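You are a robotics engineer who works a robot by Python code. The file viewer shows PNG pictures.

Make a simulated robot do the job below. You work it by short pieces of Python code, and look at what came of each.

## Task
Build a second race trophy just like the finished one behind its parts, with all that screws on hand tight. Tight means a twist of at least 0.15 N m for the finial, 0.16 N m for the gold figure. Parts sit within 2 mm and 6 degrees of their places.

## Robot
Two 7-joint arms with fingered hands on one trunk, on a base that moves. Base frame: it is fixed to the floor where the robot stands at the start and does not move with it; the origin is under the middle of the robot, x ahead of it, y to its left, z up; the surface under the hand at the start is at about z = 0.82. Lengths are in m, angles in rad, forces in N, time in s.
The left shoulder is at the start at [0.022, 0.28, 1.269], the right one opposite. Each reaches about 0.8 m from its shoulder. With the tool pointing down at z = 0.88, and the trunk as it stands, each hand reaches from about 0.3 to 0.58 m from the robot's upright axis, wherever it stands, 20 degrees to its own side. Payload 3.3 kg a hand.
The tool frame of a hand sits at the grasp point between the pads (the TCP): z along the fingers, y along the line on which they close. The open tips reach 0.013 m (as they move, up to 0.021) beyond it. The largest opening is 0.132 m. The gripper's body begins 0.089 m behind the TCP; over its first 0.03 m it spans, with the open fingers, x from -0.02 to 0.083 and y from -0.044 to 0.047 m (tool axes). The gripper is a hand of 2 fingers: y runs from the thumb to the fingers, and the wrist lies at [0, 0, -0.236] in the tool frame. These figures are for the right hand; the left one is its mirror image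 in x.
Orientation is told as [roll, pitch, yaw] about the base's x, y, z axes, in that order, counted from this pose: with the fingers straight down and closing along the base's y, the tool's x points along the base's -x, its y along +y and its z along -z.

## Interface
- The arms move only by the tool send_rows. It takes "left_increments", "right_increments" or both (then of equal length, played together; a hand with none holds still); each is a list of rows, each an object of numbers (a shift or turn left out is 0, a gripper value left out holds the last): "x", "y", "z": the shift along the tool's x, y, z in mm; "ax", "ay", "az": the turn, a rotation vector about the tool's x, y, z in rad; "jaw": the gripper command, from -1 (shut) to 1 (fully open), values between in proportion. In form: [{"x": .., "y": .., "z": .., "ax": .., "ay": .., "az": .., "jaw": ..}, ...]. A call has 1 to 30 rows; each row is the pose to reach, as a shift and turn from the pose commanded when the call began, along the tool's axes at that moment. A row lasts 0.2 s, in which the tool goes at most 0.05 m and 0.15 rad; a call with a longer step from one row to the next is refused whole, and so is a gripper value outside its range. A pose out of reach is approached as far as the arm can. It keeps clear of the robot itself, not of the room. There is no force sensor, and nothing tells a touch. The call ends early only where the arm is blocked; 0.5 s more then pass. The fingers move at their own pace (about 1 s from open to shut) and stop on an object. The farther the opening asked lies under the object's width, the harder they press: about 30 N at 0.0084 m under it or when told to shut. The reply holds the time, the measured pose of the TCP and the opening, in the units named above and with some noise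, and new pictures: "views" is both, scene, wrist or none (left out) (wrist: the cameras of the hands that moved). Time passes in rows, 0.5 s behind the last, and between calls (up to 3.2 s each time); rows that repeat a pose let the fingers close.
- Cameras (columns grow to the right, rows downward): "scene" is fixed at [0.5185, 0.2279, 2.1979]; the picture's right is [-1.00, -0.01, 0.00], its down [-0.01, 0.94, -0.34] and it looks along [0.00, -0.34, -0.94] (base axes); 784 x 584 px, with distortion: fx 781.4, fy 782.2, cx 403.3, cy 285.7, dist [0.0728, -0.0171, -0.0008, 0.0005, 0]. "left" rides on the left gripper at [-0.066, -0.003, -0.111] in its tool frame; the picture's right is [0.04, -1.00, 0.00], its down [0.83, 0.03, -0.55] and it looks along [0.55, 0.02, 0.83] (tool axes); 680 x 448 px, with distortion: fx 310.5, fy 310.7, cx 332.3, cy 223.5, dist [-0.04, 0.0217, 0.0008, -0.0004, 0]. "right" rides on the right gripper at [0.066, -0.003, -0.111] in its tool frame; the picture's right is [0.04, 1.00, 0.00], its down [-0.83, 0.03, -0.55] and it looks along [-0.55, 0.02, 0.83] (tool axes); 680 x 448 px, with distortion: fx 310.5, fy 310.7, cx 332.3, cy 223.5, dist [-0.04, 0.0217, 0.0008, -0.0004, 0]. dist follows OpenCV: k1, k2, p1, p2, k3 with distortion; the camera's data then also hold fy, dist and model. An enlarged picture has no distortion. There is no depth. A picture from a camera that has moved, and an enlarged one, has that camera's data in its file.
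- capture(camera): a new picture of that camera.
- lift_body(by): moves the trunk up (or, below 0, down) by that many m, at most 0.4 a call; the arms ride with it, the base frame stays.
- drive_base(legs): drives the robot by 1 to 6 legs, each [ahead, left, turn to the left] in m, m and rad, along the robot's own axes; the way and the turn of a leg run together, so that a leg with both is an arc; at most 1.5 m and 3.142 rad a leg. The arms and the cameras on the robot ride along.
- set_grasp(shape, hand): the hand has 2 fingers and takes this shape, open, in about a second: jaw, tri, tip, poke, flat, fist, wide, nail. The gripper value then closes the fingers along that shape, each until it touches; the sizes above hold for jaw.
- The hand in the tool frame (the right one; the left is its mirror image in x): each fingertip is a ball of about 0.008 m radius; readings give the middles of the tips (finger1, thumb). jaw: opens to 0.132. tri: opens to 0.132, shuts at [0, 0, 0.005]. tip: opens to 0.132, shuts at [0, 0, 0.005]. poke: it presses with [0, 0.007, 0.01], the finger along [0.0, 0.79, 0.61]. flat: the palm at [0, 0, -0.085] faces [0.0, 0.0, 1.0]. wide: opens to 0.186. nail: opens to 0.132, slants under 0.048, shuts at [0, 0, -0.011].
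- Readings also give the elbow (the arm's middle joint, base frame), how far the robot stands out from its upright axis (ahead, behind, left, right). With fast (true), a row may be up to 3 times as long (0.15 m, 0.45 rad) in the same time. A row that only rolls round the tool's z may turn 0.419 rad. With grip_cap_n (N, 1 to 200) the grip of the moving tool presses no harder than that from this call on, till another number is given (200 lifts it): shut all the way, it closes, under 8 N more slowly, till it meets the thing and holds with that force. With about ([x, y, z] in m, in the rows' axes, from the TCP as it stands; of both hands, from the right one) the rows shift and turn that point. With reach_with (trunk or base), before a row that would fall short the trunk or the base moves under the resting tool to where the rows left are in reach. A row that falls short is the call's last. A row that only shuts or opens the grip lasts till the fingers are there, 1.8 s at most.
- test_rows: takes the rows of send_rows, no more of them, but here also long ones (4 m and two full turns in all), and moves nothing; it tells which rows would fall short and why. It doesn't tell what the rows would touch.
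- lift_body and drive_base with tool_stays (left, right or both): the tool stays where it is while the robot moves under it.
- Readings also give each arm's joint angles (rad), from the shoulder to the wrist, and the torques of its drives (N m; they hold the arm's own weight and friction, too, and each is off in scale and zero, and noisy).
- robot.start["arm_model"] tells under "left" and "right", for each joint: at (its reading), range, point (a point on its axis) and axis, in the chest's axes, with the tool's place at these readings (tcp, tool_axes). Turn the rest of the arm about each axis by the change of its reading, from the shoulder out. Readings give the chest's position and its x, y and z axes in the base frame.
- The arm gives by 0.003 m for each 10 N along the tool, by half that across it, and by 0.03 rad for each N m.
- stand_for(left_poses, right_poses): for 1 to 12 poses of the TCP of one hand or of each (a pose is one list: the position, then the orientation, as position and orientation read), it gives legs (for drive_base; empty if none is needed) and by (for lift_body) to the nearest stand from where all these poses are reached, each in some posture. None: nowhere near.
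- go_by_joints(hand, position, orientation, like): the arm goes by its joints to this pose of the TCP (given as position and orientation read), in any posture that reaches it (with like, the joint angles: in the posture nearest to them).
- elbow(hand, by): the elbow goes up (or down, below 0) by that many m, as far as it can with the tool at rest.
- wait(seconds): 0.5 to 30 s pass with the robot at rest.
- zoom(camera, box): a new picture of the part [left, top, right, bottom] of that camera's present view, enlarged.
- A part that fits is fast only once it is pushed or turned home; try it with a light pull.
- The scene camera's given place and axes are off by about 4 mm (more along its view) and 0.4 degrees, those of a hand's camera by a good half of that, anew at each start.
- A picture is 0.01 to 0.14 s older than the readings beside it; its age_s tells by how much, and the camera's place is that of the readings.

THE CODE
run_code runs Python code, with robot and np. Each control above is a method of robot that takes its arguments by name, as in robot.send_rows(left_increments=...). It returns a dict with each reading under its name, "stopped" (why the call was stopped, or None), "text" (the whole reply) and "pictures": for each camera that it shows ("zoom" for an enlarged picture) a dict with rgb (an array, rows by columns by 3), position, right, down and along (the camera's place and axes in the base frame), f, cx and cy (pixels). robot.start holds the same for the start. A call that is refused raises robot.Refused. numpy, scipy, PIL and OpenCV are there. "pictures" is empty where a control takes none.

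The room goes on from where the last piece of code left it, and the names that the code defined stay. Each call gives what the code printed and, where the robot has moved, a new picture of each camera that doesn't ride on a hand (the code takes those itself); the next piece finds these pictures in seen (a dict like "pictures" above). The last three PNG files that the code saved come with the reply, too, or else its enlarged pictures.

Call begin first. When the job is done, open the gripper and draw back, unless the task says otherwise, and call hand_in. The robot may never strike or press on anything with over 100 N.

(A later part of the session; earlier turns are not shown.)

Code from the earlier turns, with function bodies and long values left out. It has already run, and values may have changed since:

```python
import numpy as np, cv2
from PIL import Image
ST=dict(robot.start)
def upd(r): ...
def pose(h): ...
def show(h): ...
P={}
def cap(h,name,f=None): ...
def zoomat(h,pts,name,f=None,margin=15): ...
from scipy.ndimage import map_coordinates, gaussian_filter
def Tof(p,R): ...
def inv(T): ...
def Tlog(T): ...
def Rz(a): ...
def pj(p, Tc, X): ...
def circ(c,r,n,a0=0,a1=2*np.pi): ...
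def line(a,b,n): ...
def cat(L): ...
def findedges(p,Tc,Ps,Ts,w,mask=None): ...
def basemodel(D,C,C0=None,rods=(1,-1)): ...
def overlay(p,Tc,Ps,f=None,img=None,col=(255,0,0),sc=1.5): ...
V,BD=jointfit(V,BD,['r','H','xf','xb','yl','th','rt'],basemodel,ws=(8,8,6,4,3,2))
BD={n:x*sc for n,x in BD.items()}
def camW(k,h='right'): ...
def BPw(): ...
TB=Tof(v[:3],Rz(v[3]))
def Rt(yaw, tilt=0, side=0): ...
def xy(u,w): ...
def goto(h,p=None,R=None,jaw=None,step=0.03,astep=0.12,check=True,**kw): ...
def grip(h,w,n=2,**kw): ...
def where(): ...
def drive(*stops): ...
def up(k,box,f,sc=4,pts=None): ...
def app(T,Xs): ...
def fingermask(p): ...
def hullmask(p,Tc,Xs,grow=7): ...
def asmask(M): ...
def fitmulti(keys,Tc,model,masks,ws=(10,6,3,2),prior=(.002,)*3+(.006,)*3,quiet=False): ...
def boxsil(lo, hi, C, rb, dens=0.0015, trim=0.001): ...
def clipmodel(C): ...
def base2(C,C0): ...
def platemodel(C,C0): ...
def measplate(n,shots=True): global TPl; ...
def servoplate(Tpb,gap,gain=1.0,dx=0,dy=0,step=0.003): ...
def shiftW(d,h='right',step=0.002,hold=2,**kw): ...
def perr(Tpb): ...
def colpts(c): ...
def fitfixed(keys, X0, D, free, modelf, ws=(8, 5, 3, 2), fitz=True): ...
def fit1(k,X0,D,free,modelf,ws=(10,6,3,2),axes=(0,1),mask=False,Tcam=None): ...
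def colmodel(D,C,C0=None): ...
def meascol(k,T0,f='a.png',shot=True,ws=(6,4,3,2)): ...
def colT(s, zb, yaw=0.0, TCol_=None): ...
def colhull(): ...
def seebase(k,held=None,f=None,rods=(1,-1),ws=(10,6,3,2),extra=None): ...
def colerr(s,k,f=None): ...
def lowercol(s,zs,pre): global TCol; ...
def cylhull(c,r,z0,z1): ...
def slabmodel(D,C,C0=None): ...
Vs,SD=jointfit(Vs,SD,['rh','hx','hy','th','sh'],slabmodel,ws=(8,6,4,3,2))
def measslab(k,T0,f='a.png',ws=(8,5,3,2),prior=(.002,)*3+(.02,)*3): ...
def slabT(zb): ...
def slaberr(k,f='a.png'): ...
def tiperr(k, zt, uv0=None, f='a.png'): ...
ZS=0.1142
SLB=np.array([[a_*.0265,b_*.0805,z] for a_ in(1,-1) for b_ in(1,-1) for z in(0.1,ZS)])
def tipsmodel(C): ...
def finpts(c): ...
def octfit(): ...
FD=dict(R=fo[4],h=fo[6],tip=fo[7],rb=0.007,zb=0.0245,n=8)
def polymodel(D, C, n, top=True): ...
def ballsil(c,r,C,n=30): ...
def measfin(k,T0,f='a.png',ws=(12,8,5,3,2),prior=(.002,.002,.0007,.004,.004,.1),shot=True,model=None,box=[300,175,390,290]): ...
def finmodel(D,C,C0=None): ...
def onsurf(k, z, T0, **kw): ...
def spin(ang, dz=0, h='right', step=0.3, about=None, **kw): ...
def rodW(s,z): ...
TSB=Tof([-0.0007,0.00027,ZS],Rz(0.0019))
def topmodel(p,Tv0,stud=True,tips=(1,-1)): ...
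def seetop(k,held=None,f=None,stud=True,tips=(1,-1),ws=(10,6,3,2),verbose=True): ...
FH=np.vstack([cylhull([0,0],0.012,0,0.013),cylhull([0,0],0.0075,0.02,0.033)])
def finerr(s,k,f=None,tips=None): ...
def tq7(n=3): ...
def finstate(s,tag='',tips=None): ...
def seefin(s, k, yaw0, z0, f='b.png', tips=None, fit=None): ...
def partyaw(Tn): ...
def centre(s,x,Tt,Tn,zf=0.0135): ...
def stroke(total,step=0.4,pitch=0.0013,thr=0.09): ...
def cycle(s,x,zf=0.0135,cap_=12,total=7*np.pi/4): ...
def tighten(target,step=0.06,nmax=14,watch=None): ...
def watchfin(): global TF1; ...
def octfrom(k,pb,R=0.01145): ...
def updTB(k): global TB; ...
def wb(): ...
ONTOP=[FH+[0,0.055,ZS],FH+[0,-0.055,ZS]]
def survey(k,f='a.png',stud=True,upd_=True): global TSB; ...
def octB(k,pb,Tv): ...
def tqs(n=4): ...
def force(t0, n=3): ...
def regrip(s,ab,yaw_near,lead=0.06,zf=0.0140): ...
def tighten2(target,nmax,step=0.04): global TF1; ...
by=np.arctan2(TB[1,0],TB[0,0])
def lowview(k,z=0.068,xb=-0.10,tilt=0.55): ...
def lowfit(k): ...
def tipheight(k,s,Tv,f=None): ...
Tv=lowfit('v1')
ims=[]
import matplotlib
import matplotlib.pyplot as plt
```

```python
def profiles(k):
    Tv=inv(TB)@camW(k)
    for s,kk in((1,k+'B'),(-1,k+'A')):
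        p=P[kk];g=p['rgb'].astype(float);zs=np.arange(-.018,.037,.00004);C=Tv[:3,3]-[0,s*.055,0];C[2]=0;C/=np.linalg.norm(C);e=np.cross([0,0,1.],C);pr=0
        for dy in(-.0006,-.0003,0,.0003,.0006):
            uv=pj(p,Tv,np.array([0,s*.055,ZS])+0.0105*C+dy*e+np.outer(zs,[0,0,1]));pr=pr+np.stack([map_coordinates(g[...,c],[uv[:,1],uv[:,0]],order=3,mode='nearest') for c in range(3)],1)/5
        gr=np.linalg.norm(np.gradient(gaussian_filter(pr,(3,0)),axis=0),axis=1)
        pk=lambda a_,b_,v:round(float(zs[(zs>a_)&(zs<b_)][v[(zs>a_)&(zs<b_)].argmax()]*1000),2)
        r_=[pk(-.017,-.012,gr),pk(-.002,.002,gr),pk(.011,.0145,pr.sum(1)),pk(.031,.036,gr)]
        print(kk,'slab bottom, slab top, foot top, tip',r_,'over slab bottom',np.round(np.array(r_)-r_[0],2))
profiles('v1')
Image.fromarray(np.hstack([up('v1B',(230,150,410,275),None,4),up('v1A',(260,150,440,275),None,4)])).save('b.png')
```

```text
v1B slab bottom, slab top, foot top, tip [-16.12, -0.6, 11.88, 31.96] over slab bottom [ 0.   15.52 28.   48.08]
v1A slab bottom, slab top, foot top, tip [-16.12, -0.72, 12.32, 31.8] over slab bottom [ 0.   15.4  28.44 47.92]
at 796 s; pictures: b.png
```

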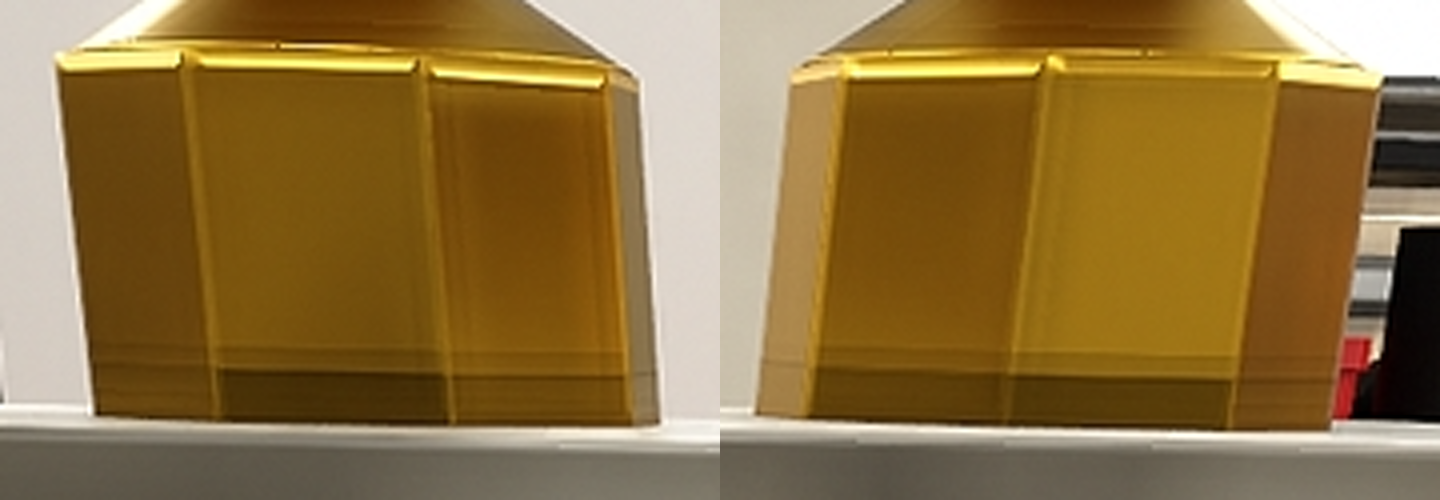

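```python
goto('right',app(TB,[-0.11,0,0.19])[0],Rt(by,0.3));goto('right',app(TB,[-0.10,0,0.21])[0],Rt(by,0.1))
drive((-0.05,-0.17,0.235))
goto('right',[0.36,-0.235,1.05],Rt(0.2,0.1));grip('right',0.11);upd(robot.wait(seconds=0.5));survey('k3')
def finang(k,s,a0,Tv,f=None):
    zoomat('right',app(TB,FH+[0,s*.055,ZS]),k,margin=10);best=None
    for a_ in a0+np.radians(np.arange(-20,25,5)):
        T0=Tof([0,s*.055,ZS+0.0003],Rz(a_));Tc=fitmulti([k],inv(T0)@Tv,lambda C,C0:finmodel(FD,C),{},ws=(5,3,2),prior=(.001,.001,.00002,.0002,.0002,.1),quiet=True)
        Ps,Ts=polymodel(FD,Tc[:3,3],8,False);E,n,ok=findedges(P[k],Tc,Ps,Ts,2);sc=(ok&(np.abs(((pj(P[k],Tc,Ps)-E)*n).sum(1))<1)).sum()
        if best is None or sc>best[0]: best=(sc,Tc)
    Tn=Tv@inv(best[1]);a_=np.arctan2(Tn[1,0],Tn[0,0]);print('finial',s,(Tn[:3,3]*1000).round(2),'angle %.1f'%np.degrees(a_),'score',best[0])
    if f: overlay(P[k],best[1],finmodel(FD,best[1][:3,3])[0],f)
    return a_
aA=finang('k3A',-1,0,V['k3'],'b.png');aB=finang('k3B',1,0,V['k3'],'c.png')
```

```text
robot -0.0122 -0.175 0.236 uw [-0.0518 -0.1676] chest [-0.0098, -0.1749, 1.2672] out [0.438, 0.307, 0.557, 0.445]
grip 0.1083 [[0.0001, 0.0631, 0.0063], [0.0003, -0.0626, 0.0047]]
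fit n [109] inl 84 med 0.10 px
base [-0.2  0.3  0.4 -2.7 -0.4 -2.2]
fit n [118] inl 112 med 0.20 px
slab [  0.35   0.81 114.17  -0.02   0.14  14.89]
TB [ 0.4079 -0.2273  0.8429] 0.18796870034946336
finial -1 [  0.02 -55.04 114.5 ] angle -18.8 score 42
finial 1 [  0.21  54.79 114.5 ] angle -17.1 score 37
at 804 s; pictures: scene, a.png, b.png, c.png
```

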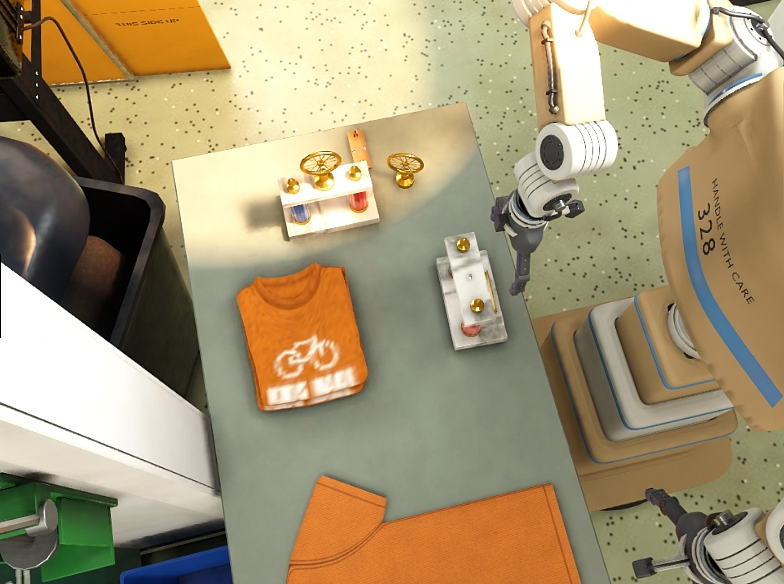

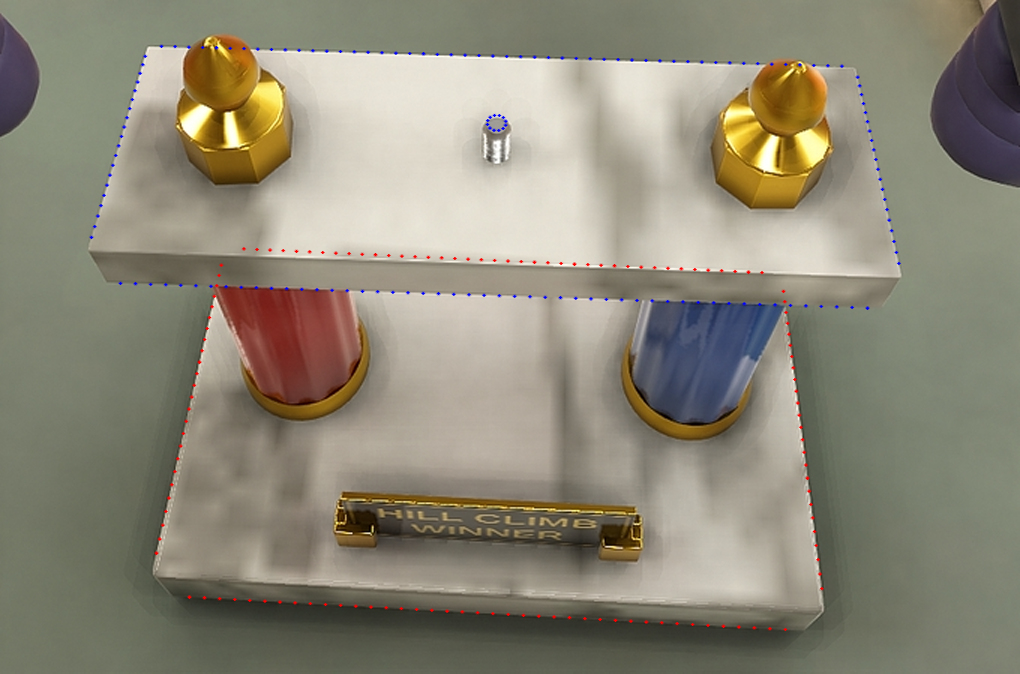

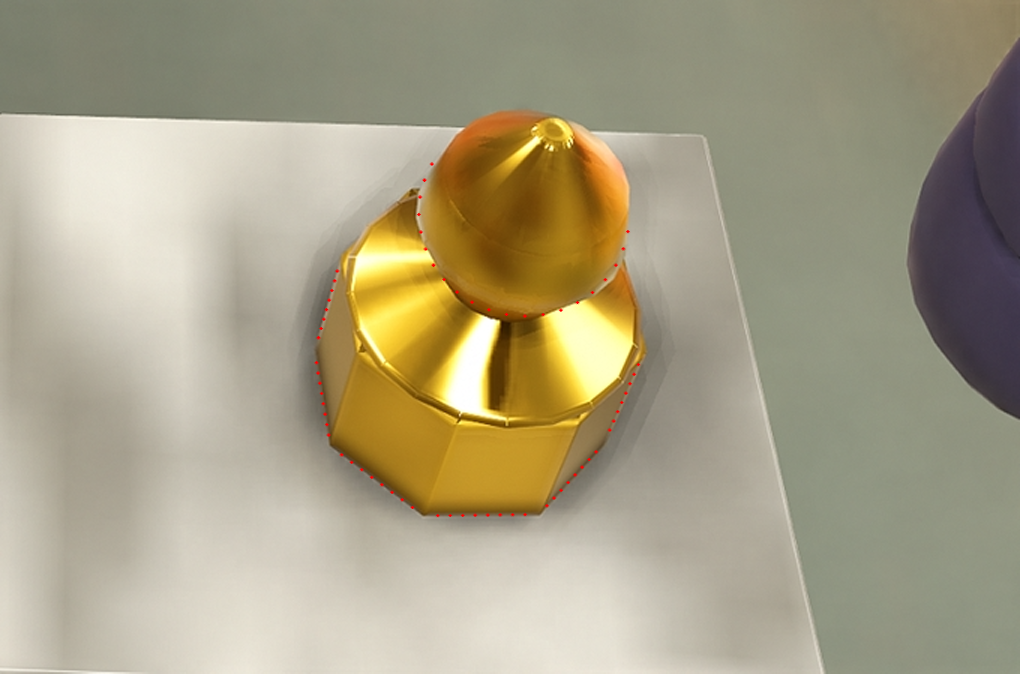

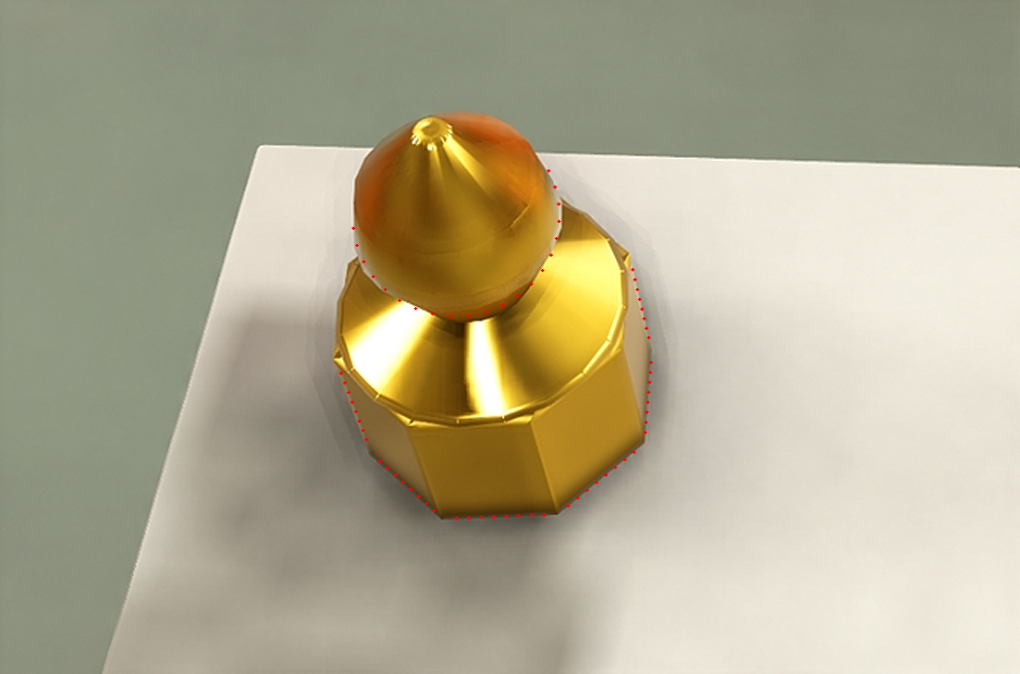

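```python
TF1=regrip(-1,aA,1.5,zf=0.0137)
t0=tqs(5);print(t0)
grip('right',0.0,n=3,grip_cap_n=20);print(force(t0));watchfin();show('right')
```

```text
grip 0.0349 [[0.0008, 0.0255, 0.0053], [-0.0001, -0.0252, 0.0041]]
fine err mm [ 0.35 -0.02 -0.66] [-6.7  2.9 -1.8]
fit n [44] inl 30 med 0.43 px
part in tool [ 0.39 -0.14 14.36] axis [0.1 7.2] spin deg -65.4
fit n [35] inl 29 med 0.36 px
part in tool [ 0.14  0.56 14.17] axis [-0.5  7.3] spin deg -64.9
fit n [43] inl 34 med 0.40 px
part in tool [ 0.16  0.66 14.06] axis [-0.3  7.6] spin deg -65.6
fit n [27] inl 23 med 0.13 px
part in tool [-0.63 -0.68 12.89] axis [-0.4  6.1] spin deg -63.4
[ 9.81  -0.08   3.202 -1.8    0.044 -0.086 -0.05 ]
grip 0.0245 [[0.0, 0.0149, 0.0031], [0.0003, -0.0166, 0.0031]]
(array([-1.1188, -0.3529,  0.5133]), np.float64(-0.009621419091216317))
fit n [31] inl 28 med 0.09 px
part in tool [-0.26 -0.82 12.91] axis [ 9.6 29.6] spin deg -63.0
right t 818.7 p [0.4179, -0.2816, 0.9705] o [0.005, 0.003, 1.885] w 0.0246 q [2.004, 0.328, -2.218, 1.766, -1.009, 0.298, -0.26] tq [9.66, 0.06, 3.21, -1.51, -0.06, 0.21, -0.06]
at 819 s; pictures: scene, b.png
```

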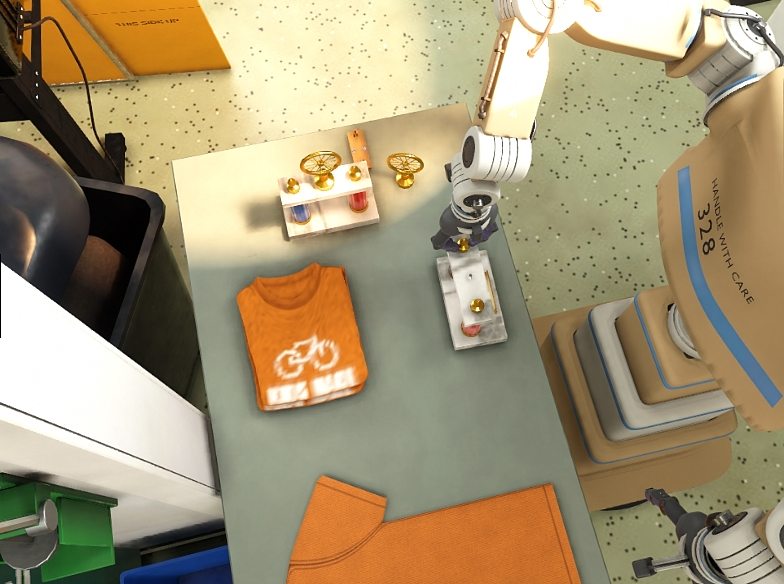

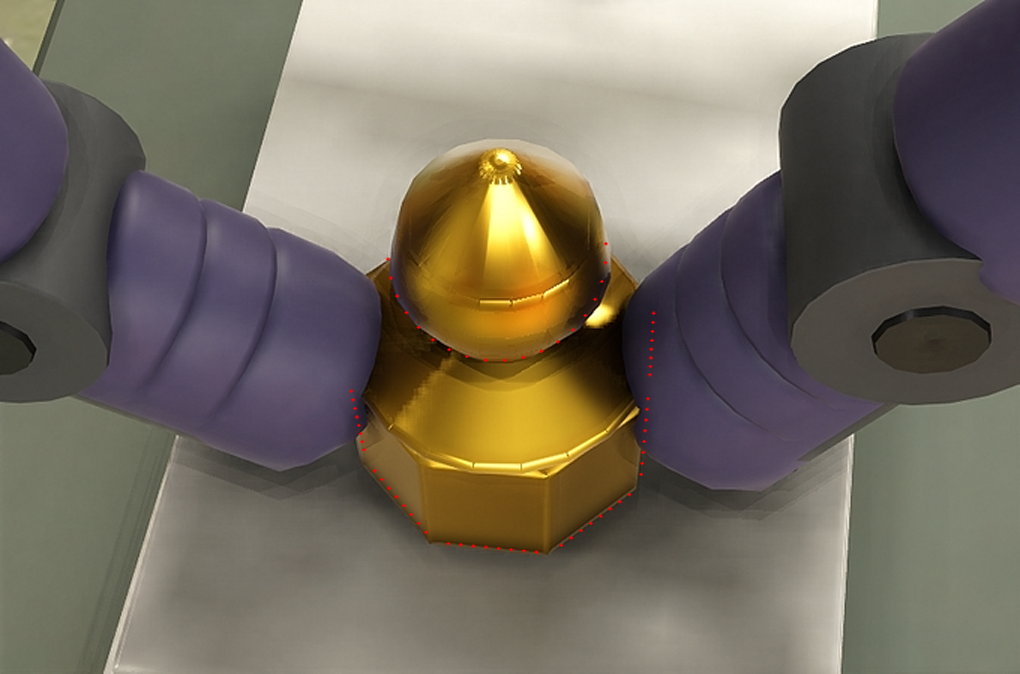

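```python
tighten2(0.24,10,step=0.06);show('right');print(ST['right_fingertips'])
```

```text
fit n [33] inl 31 med 0.13 px
part in tool [-0.12 -0.63 12.92] axis [10.  25.3] spin deg -66.5
>> 0 F [-0.2  0.5  1. ] twist 0.067 tq7 0.03 yaw 1.82 w 0.0244
fit n [30] inl 25 med 0.15 px
part in tool [-0.24 -0.27 12.92] axis [9.5 2.7] spin deg -70.1
>> 1 F [-1.4 -0.   1.4] twist 0.104 tq7 0.06 yaw 1.768 w 0.0243
fit n [28] inl 25 med 0.12 px
part in tool [ 0.05 -0.41 12.92] axis [7.2 3. ] spin deg -73.7
>> 2 F [-3.9  1.   1.7] twist 0.150 tq7 0.09 yaw 1.707 w 0.0244
fit n [30] inl 27 med 0.31 px
part in tool [ 0.38 -0.44 12.92] axis [6.8 0.9] spin deg -77.4
>> 3 F [-4.5  0.1  2.4] twist 0.194 tq7 0.14 yaw 1.644 w 0.0244
fit n [27] inl 26 med 0.12 px
part in tool [ 0.85 -0.17 12.92] axis [  7.9 -15.8] spin deg -80.6
>> 4 F [-2.6 -0.3  1.6] twist 0.238 tq7 0.19 yaw 1.589 w 0.0235
fit n [32] inl 28 med 0.11 px
part in tool [ 0.87 -0.24 12.92] axis [  1.3 -16.4] spin deg -83.8
>> 5 F [-5.2 -0.6  0.6] twist 0.267 tq7 0.2 yaw 1.531 w 0.0234
right t 829.7 p [0.4178, -0.2807, 0.9712] o [-0.004, -0.004, 1.531] w 0.0234 q [1.972, 0.356, -2.157, 1.773, -1.063, 0.265, 0.082] tq [8.59, -0.09, 2.96, -0.67, -0.11, 1.22, 0.2]
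[[-0.0004, 0.0159, 0.0024], [0.0003, -0.0163, 0.0034]]
at 830 s; pictures: scene, b.png
```

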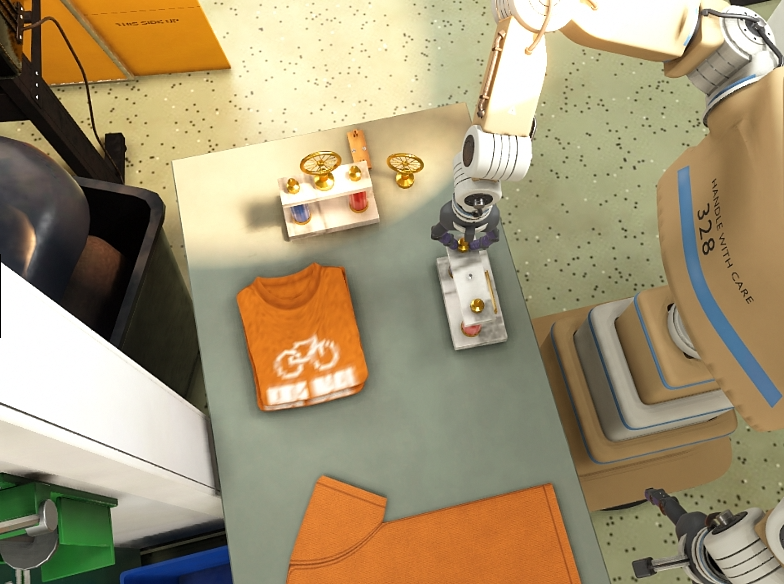

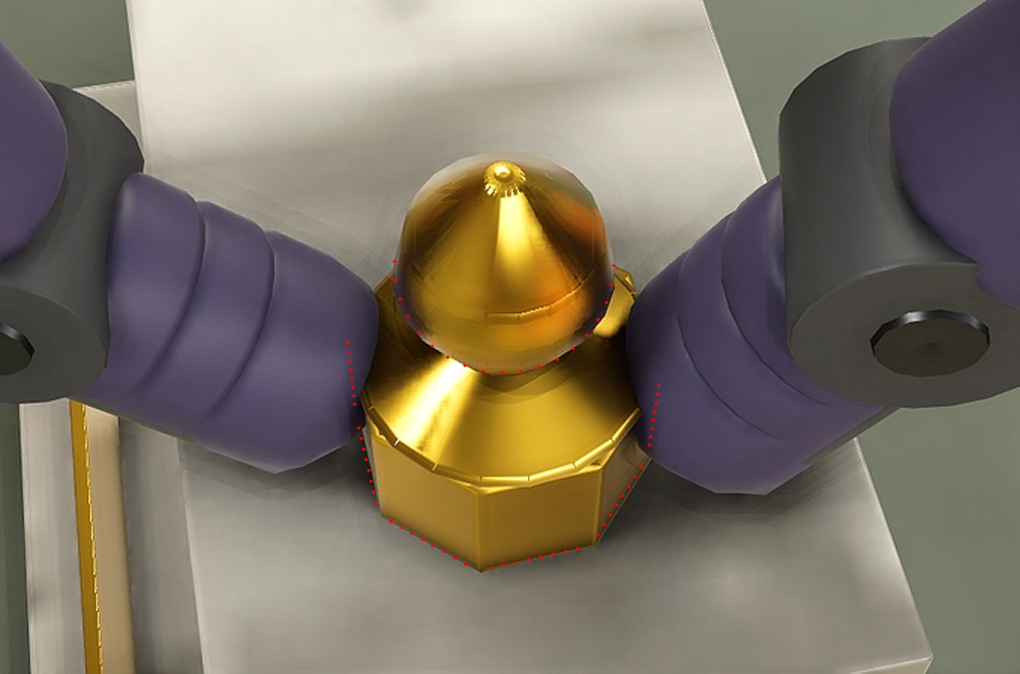

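```python
grip('right',0.036,n=2)
shiftW(np.array([0,0,0.07]),step=0.012,hold=0)
goto('right',app(TB,[-0.04,0,0.21])[0],Rt(0.3,0.05))
drive((-0.05,-0.08,0.235))
TF1=regrip(1,aB,1.7,zf=0.0141)
t0=tqs(5);print(t0)
grip('right',0.0,n=3,grip_cap_n=20);print(force(t0));watchfin();show('right');print(ST['right_fingertips'])
```

```text
grip 0.0369 [[-0.0003, 0.026, 0.0048], [-0.0003, -0.0264, 0.0038]]
robot -0.0323 -0.0937 0.235 uw [-0.0528 -0.0839] chest [-0.026, -0.089, 1.2677] out [0.39, 0.306, 0.556, 0.396]
grip 0.0351 [[0.0002, 0.0248, 0.0047], [-0.0003, -0.0264, 0.0038]]
fine err mm [ 0.35  1.48 -0.72] [ 5.3  2.9 -1.1]
fit n [39] inl 29 med 0.44 px
part in tool [ 1.2   0.64 15.2 ] axis [-4.7 -8.9] spin deg -65.7
fit n [35] inl 29 med 0.37 px
part in tool [ 0.63 -0.07 14.79] axis [-3.9 -9.7] spin deg -66.0
fit n [37] inl 31 med 0.35 px
part in tool [-0.17  0.35 14.57] axis [-4.  -7.4] spin deg -65.5
[ 9.59   0.48   3.026 -2.09   0.068 -0.374 -0.048]
grip 0.0105 [[0.0004, 0.0139, 0.0048], [-0.0003, -0.0135, 0.0051]]
(array([-5.0719, -1.421 ,  0.9815]), np.float64(0.0220763580330466))
fit n [27] inl 24 med 0.13 px
part in tool [-0.42  1.   14.64] axis [ 0.7 10.3] spin deg -66.2
right t 848.6 p [0.3992, -0.1727, 0.971] o [-0.006, 0.002, 1.915] w 0.0098 q [1.998, 0.262, -2.201, 1.735, -1.002, 0.307, -0.248] tq [8.75, -0.05, 2.67, -0.68, -0.21, 1.06, -0.02]
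[[-0.0002, 0.0127, 0.0051], [0.0006, -0.0111, 0.0035]]
at 849 s; pictures: scene, b.png
```

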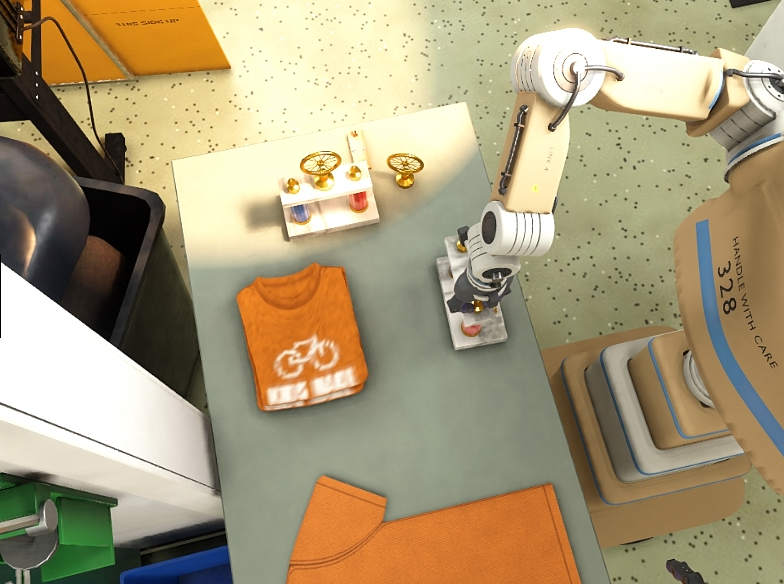

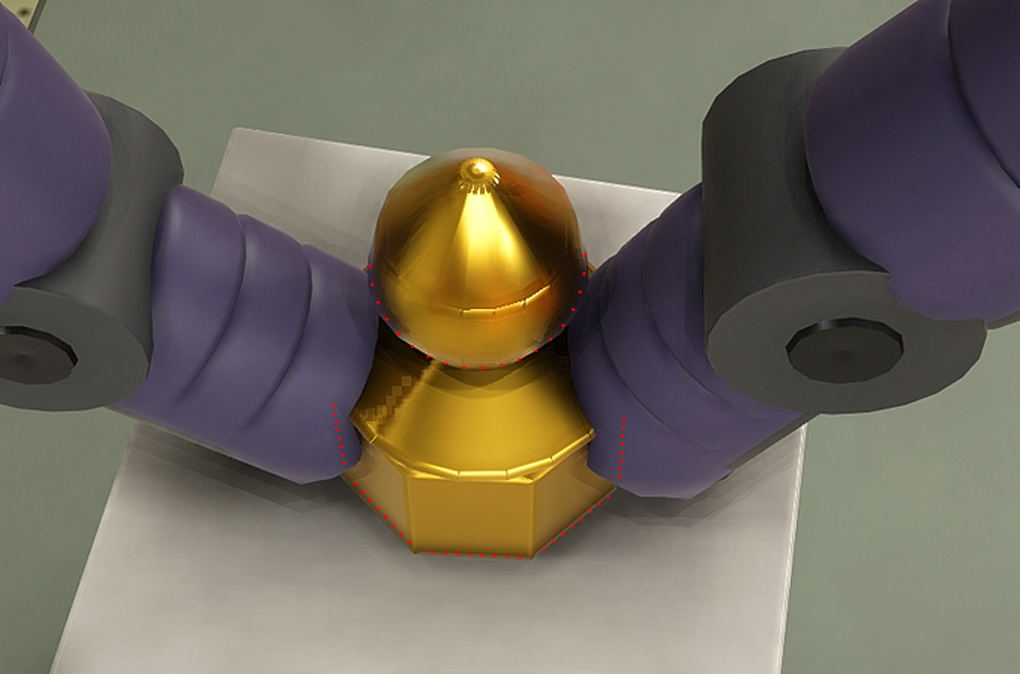

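```python
grip('right',0.034,n=2)
for i in range(3):
    Tt=seetop('n9z',None,tips=(),verbose=False);Tn=inv(Tt)@Tof([0,.055,ZS+0.0003],Rz(aB))
    Tn=measfin('n10z',Tn,'b.png',prior=(.002,.002,.00002,.0002,.0002,.1),ws=(10,6,4,3,2));d=Tn[:3,3]-[0,0,0.0133]
    if np.hypot(*d[:2])<0.0005 and abs(d[2])<0.0005 or i==2: break
    shiftW(pose('right')[1]@d*0.75)
TF1=Tn;t0=tqs(5);print(t0)
grip('right',0.0,n=3,grip_cap_n=20);print(force(t0));watchfin();show('right');print(ST['right_fingertips'])
if ST['right_gripper_width']>0.015: tighten2(0.22,8,step=0.05)
```

```text
grip 0.0362 [[0.0002, 0.026, 0.0046], [-0.0007, -0.0257, 0.0039]]
fit n [37] inl 33 med 0.36 px
part in tool [-0.64  0.11 14.67] axis [-3.8 -4.1] spin deg -66.1
fit n [34] inl 25 med 0.38 px
part in tool [-0.2  -1.52 14.41] axis [-4.1 -3.5] spin deg -66.5
fit n [34] inl 34 med 0.24 px
part in tool [-0.37  0.33 14.36] axis [-4.  -2.9] spin deg -65.9
[ 8.876  0.28   2.718 -2.016  0.178 -0.804 -0.03 ]
grip 0.0233 [[-0.0005, 0.0155, 0.005], [-0.0003, -0.0237, 0.0048]]
(array([1.9048, 0.2715, 1.1575]), np.float64(0.04069537143803383))
fit n [27] inl 26 med 0.09 px
part in tool [-0.97 -0.75 14.51] axis [-4.7  0.9] spin deg -67.0
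right t 855.7 p [0.3983, -0.1725, 0.97] o [-0.007, 0.004, 1.914] w 0.0175 q [1.993, 0.26, -2.203, 1.731, -1.0, 0.304, -0.25] tq [10.15, 1.42, 3.1, -3.34, 0.1, -1.4, 0.0]
[[0.0004, 0.0118, 0.0031], [-0.0003, -0.014, 0.0016]]
fit n [29] inl 28 med 0.32 px
part in tool [-0.57 -1.78 14.5 ] axis [-16.2   0.1] spin deg -65.9
>> 0 F [-0.9 -0.2  2.9] twist 0.015 tq7 -0.03 yaw 1.864 w 0.0177
fit n [28] inl 25 med 0.34 px
part in tool [-0.52 -2.12 14.5 ] axis [-18.1   1.6] spin deg -65.3
>> 1 F [-2.3 -0.2  3.4] twist 0.048 tq7 0.02 yaw 1.815 w 0.0177
at 861 s; pictures: scene, b.png
```

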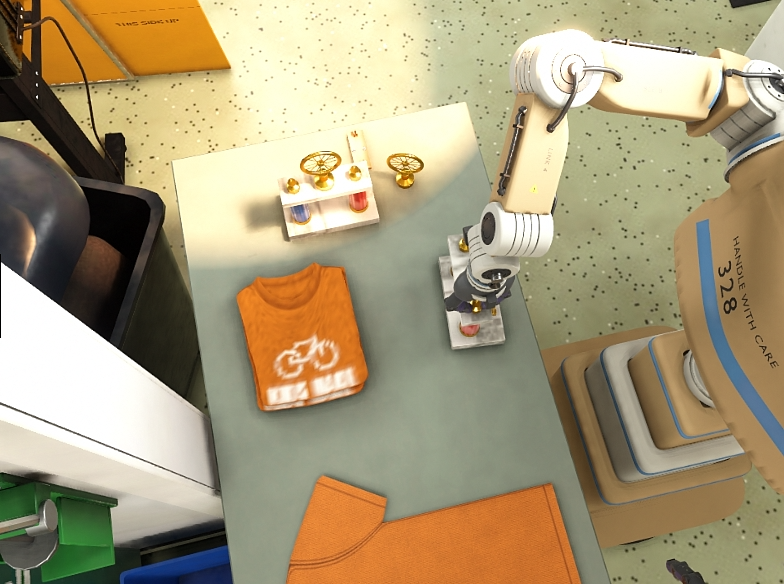

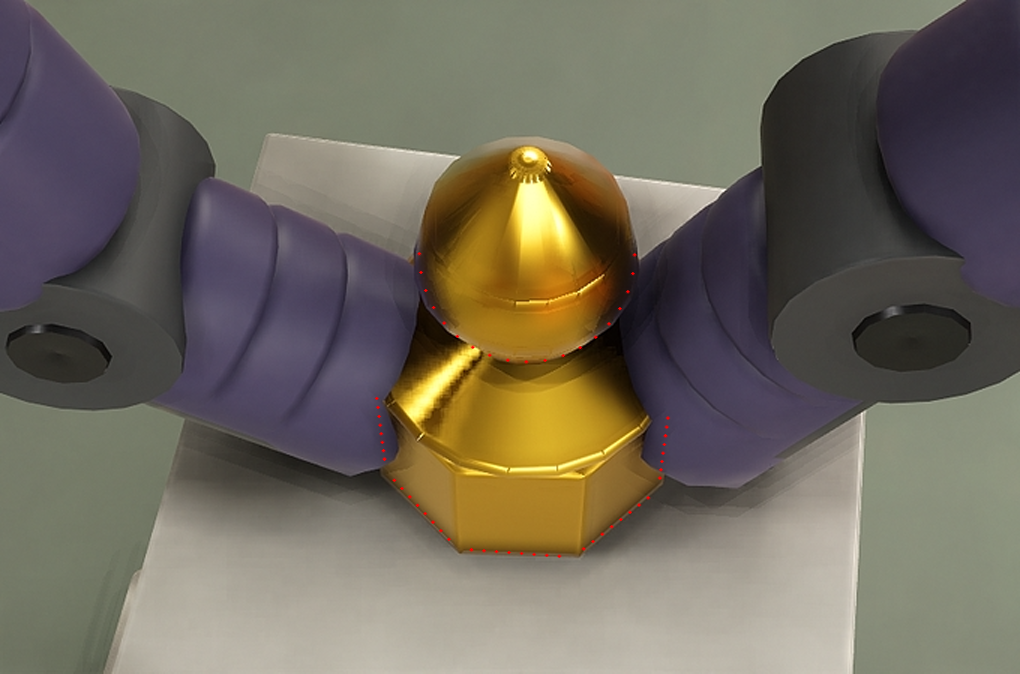

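```python
grip('right',0.04,n=2)
shiftW(np.array([0,0,0.08]),step=0.012,hold=0)
goto('right',[0.36,-0.235,1.05],Rt(0.15,0.1));grip('right',0.11);upd(robot.wait(seconds=0.5))
# coarse search of the base's turn about the left rod
zoomat('right',BPw()+list(app(TB,SLB)),'k4w','b.png',margin=25)
best=None;TBo=TB.copy()
for da in np.arange(-0.16,0.02,0.01):
    Tb=TBo@Tof([0,.055,0],np.eye(3))@Tof([0,0,0],Rz(da))@Tof([0,-.055,0],np.eye(3));Tv0=inv(Tb)@camW('k4w')
    Ps,Ts=topmodel(P['k4w'],Tv0,True,())(Tv0[:3,3],0);E,n,ok=findedges(P['k4w'],Tv0,Ps,Ts,5)
    if best is None or ok.sum()>best[0]: best=(ok.sum(),da,Tb)
print(best[:2]);TB=best[2]
seetop('k4',None,tips=(),ws=(20,14,10,6,3,2));updTB('k4');survey('k4')
aA=finang('k4A',-1,aA,V['k4']);aB=finang('k4B',1,aB,V['k4'],'c.png')
```

```text
grip 0.041 [[-0.0003, 0.0283, 0.0059], [-0.0007, -0.0283, 0.0037]]
grip 0.1069 [[0.0007, 0.0626, 0.0047], [0.0, -0.063, 0.0047]]
(np.int64(151), np.float64(0.010000000000000148))
fit n [162] inl 123 med 0.33 px
   base shift [  3.9  -0.3   0.4   3.  -29.5 -85.2]
TB [ 0.4095 -0.2275  0.8429] 0.112701658687424
fit n [133] inl 110 med 0.13 px
base [-1.1  0.6  0.4 -0.   1.3 14.9]
fit n [114] inl 111 med 0.20 px
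slab [  0.84   0.31 114.19   0.04   0.13  -2.39]
TB [ 0.4084 -0.227   0.8429] 0.12758250859110432
finial -1 [ -0.29 -54.97 114.5 ] angle -19.3 score 39
finial 1 [ -0.18  54.83 114.5 ] angle -15.7 score 41
at 869 s; pictures: scene, b.png, a.png, c.png
```

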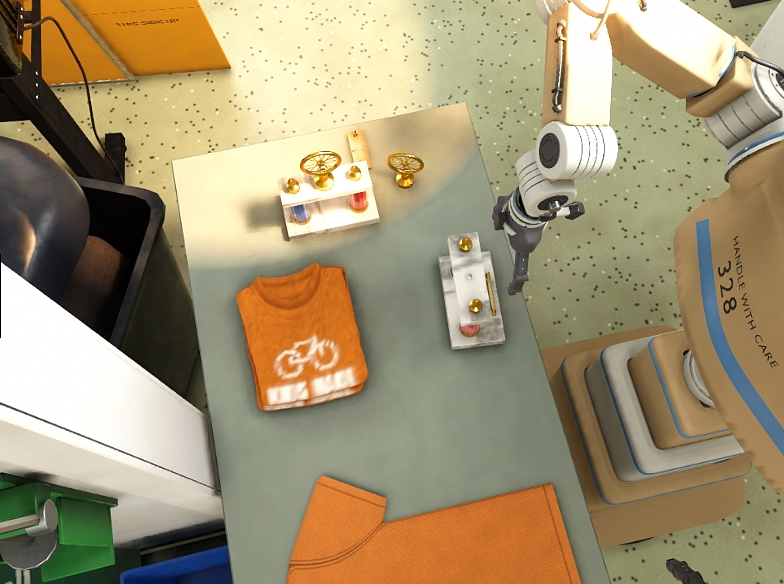

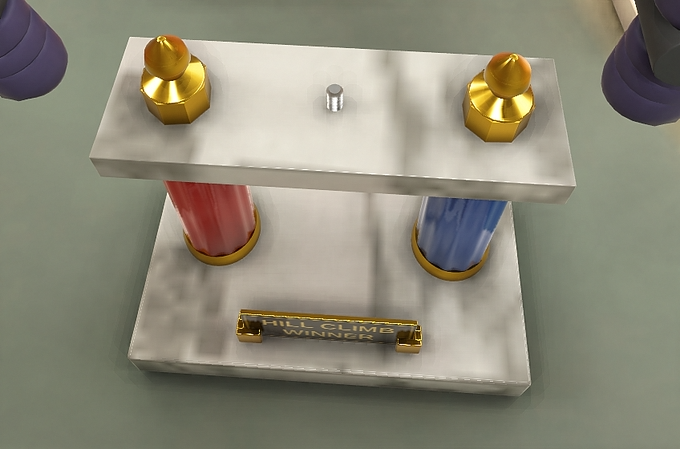

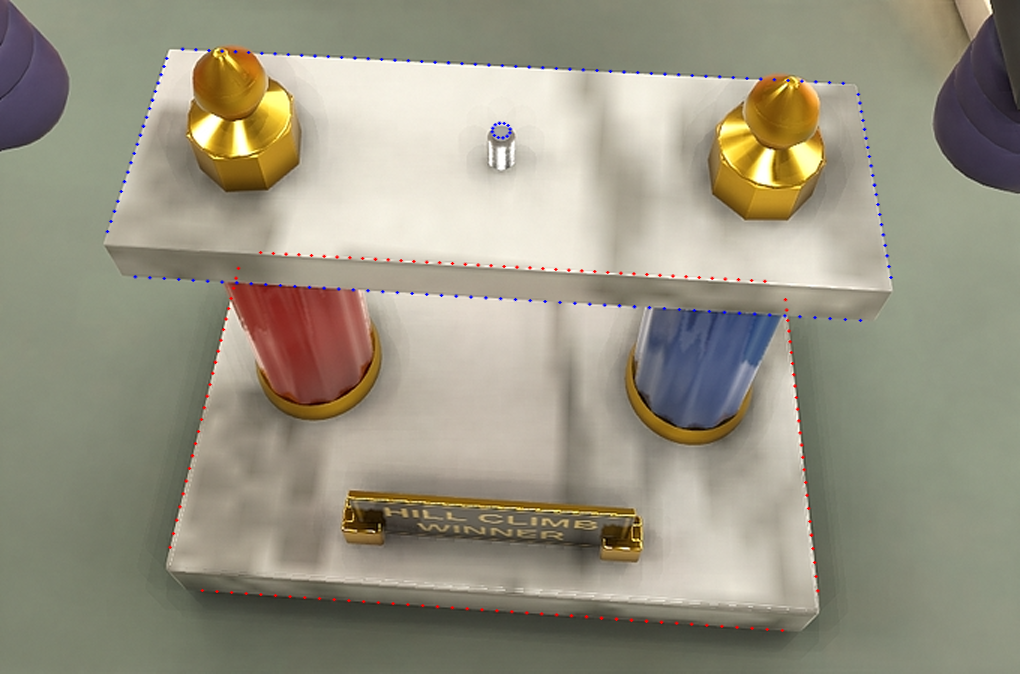

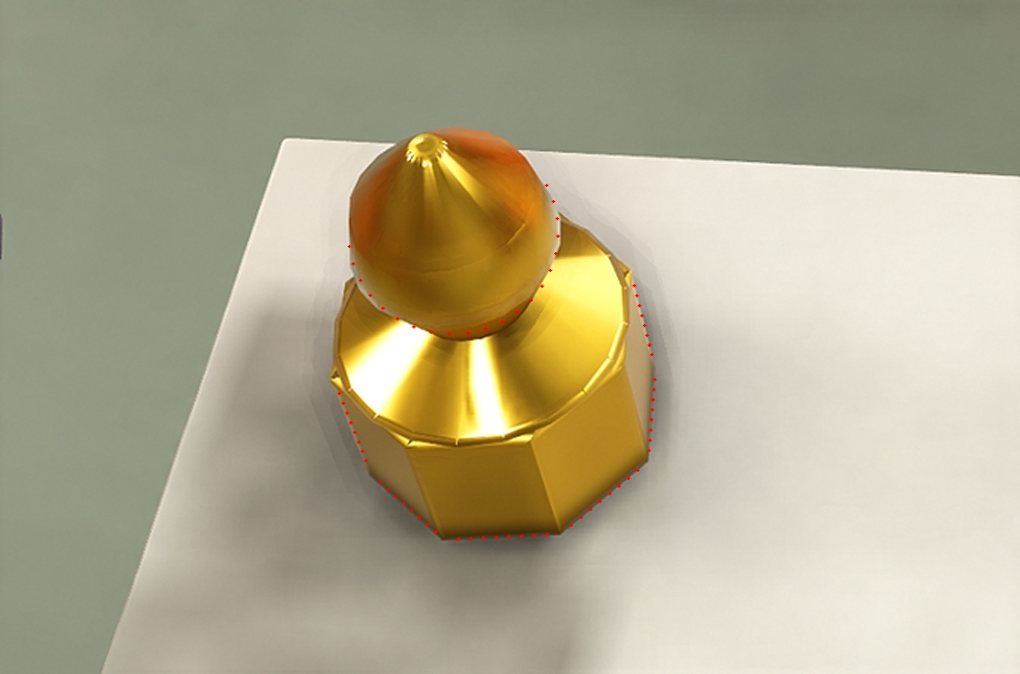

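```python
import inspect
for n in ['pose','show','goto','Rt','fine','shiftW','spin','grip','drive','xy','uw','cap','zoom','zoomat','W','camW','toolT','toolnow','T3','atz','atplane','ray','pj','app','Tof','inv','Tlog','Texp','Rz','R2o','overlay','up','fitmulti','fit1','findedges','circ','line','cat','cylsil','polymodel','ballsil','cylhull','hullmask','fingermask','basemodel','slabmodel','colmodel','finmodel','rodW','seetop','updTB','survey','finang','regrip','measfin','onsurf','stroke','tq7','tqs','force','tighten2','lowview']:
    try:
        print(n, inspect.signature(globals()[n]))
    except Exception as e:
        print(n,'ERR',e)
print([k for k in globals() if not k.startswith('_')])
r=robot.capture(camera='scene')
print(r['text'])
from PIL import Image
Image.fromarray(r['pictures']['scene']['rgb']).resize((1176,876)).save('s.png')
```

```text
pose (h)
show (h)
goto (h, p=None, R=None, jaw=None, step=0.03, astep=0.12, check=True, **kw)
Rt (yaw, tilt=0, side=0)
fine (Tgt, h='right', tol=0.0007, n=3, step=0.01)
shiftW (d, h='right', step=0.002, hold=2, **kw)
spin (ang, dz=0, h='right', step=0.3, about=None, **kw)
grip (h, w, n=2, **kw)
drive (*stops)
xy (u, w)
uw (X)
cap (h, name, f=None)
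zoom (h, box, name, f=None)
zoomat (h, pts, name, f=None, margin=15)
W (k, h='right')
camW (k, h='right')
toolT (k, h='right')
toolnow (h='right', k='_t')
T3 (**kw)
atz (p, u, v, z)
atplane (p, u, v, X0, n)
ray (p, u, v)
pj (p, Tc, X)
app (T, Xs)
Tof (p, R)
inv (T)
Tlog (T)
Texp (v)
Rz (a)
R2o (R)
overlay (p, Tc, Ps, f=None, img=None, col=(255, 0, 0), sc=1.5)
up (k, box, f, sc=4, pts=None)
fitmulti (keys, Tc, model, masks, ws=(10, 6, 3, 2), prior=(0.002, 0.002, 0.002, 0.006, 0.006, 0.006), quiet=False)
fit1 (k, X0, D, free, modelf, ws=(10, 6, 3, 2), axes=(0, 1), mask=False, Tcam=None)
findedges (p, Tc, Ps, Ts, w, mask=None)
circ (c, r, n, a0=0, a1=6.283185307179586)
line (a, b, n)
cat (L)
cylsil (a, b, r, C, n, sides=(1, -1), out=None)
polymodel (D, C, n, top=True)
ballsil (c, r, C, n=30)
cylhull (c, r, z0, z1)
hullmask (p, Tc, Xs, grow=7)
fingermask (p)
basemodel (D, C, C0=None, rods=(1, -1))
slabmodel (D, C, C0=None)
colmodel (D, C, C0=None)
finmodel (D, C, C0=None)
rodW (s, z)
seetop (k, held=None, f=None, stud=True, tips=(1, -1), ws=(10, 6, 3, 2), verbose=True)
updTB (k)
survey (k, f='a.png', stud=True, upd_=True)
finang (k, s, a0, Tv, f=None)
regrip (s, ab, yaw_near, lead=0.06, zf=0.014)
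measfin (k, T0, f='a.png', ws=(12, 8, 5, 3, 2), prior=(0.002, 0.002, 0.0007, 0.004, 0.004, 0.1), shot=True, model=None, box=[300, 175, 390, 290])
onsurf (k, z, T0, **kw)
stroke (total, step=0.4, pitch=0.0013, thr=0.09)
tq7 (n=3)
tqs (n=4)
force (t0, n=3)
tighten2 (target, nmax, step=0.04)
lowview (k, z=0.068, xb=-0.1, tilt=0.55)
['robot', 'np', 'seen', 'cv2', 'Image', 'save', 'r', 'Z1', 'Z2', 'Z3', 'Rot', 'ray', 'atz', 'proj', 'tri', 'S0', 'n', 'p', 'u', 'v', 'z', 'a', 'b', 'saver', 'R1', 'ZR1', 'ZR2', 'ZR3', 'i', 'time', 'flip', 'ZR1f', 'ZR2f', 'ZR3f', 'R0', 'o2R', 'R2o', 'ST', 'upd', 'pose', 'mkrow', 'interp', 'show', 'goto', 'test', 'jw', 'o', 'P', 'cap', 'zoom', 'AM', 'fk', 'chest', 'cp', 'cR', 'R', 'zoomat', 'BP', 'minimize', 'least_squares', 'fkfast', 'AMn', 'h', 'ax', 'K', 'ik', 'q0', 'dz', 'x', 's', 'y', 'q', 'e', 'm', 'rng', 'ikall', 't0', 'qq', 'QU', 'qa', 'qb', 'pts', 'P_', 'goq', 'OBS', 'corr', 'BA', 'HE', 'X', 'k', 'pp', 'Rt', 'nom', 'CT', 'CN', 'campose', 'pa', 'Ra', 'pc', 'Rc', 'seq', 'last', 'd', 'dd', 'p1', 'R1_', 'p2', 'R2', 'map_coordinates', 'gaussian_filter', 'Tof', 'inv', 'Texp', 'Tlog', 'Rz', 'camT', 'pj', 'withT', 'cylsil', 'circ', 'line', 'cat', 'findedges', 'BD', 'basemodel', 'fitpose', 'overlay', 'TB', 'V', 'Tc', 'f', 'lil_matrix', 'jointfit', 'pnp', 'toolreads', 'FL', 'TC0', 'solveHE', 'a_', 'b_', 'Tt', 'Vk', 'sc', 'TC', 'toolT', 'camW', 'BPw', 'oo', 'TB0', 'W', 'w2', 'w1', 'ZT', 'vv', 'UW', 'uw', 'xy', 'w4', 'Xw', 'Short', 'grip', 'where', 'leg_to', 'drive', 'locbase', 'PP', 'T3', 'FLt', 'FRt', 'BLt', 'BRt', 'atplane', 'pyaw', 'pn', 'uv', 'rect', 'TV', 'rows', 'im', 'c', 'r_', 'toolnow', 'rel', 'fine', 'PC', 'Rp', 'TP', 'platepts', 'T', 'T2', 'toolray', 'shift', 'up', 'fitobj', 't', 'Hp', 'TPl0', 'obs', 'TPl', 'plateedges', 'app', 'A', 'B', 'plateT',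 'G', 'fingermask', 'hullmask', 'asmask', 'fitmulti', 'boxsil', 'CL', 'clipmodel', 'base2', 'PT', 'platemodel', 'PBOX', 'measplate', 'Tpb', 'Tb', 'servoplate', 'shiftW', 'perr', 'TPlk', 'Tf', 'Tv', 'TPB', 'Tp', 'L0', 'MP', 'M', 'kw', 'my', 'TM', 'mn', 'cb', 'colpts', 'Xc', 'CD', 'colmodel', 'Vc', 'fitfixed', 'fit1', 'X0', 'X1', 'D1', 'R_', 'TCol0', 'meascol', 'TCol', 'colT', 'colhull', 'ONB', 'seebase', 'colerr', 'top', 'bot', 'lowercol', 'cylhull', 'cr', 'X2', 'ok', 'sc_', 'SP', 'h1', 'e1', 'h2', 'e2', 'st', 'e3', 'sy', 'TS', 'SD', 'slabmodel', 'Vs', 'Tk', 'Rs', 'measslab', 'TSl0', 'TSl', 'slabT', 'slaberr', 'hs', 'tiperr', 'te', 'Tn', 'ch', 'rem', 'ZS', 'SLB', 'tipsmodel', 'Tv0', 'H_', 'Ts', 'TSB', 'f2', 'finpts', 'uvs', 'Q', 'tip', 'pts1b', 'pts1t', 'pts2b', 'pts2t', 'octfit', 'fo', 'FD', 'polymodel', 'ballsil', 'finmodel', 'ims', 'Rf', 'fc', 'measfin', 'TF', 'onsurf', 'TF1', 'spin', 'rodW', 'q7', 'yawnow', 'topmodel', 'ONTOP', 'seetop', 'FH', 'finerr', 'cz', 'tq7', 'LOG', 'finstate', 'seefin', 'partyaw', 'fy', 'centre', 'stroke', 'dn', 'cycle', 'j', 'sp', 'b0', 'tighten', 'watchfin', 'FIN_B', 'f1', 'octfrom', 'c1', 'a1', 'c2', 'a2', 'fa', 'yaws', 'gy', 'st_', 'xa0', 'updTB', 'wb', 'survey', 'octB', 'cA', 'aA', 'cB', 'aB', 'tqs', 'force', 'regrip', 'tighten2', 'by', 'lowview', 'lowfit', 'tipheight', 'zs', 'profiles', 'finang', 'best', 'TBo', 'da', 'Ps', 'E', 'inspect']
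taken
at 869 s; pictures: s.png
```

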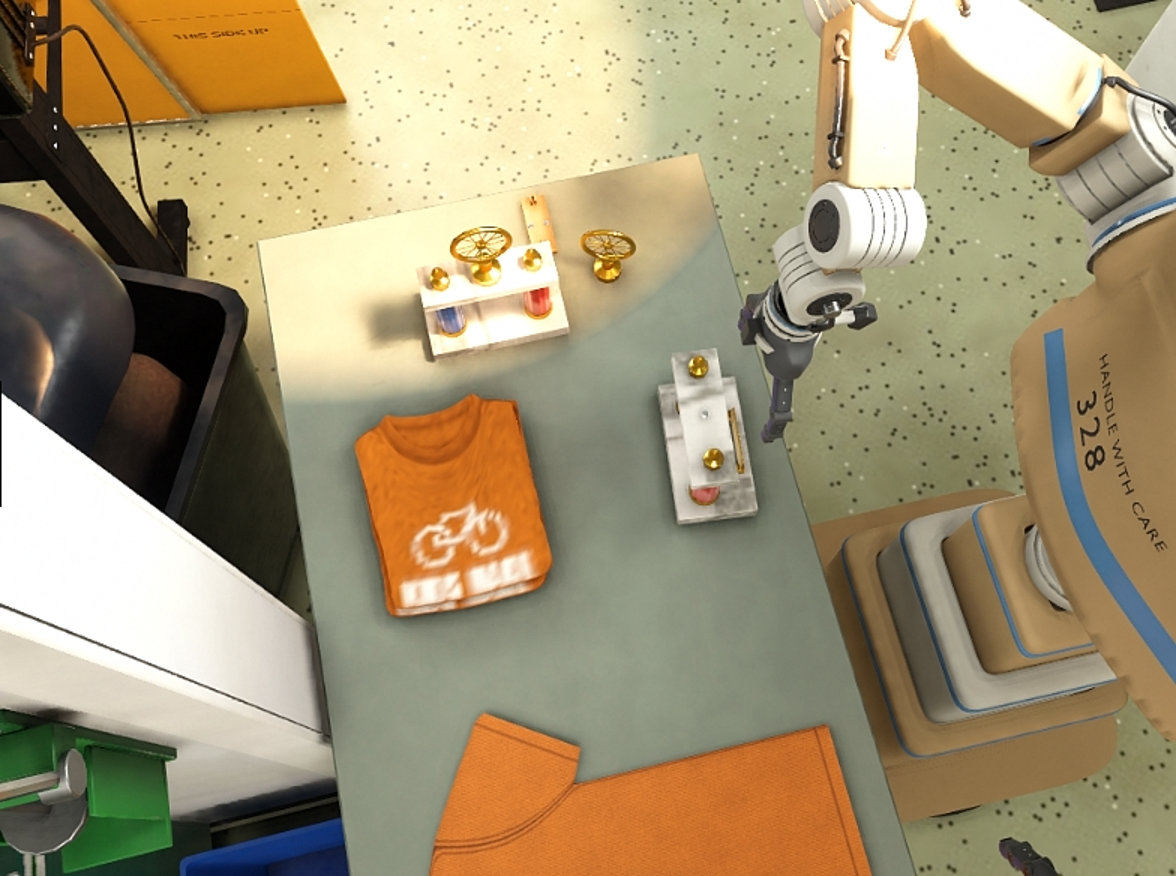

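```python
p,R=pose('right')
goto('right',p+np.array([0,0,0.05]),R)
drive((-0.03,-0.30,0.23))
show('right')
print(where())
FG=np.array([0.519,-0.480,0.87])
goto('right',np.array([*xy(0.34,-0.586)[:2],1.03]),Rt(0.23,0.0))
cap('right','g1','a.png')
zoomat('right',[FG+[dx,dy,dz] for dx in(-.04,.04) for dy in(-.03,.03) for dz in(-.055,.06)],'g1z','b.png')
show('right')
```

```text
robot 0.0388 -0.2958 0.231 uw [-0.0297 -0.2969] chest [0.0433, -0.295, 1.2675] out [0.373, 0.3, 0.555, 0.48]
right t 872.3 p [0.4298, -0.4417, 1.099] o [0.002, -0.102, 0.148] w 0.1069 q [2.354, 0.553, -2.019, 2.131, -1.216, 0.435, 1.607] tq [8.13, -1.47, 3.57, -2.47, 0.03, -0.08, -0.02]
robot 0.0388 -0.2958 0.231 uw [-0.0297 -0.2969] chest [0.0433, -0.295, 1.2675] out [0.373, 0.3, 0.555, 0.48]
None
right t 873.7 p [0.4637, -0.4935, 1.0308] o [0.002, 0.003, 0.226] w 0.1069 q [2.183, 0.651, -2.18, 1.955, -1.192, 0.353, 1.229] tq [9.28, -3.41, 3.81, -2.23, -0.01, -0.08, -0.01]
at 874 s; pictures: scene, a.png, b.png
```

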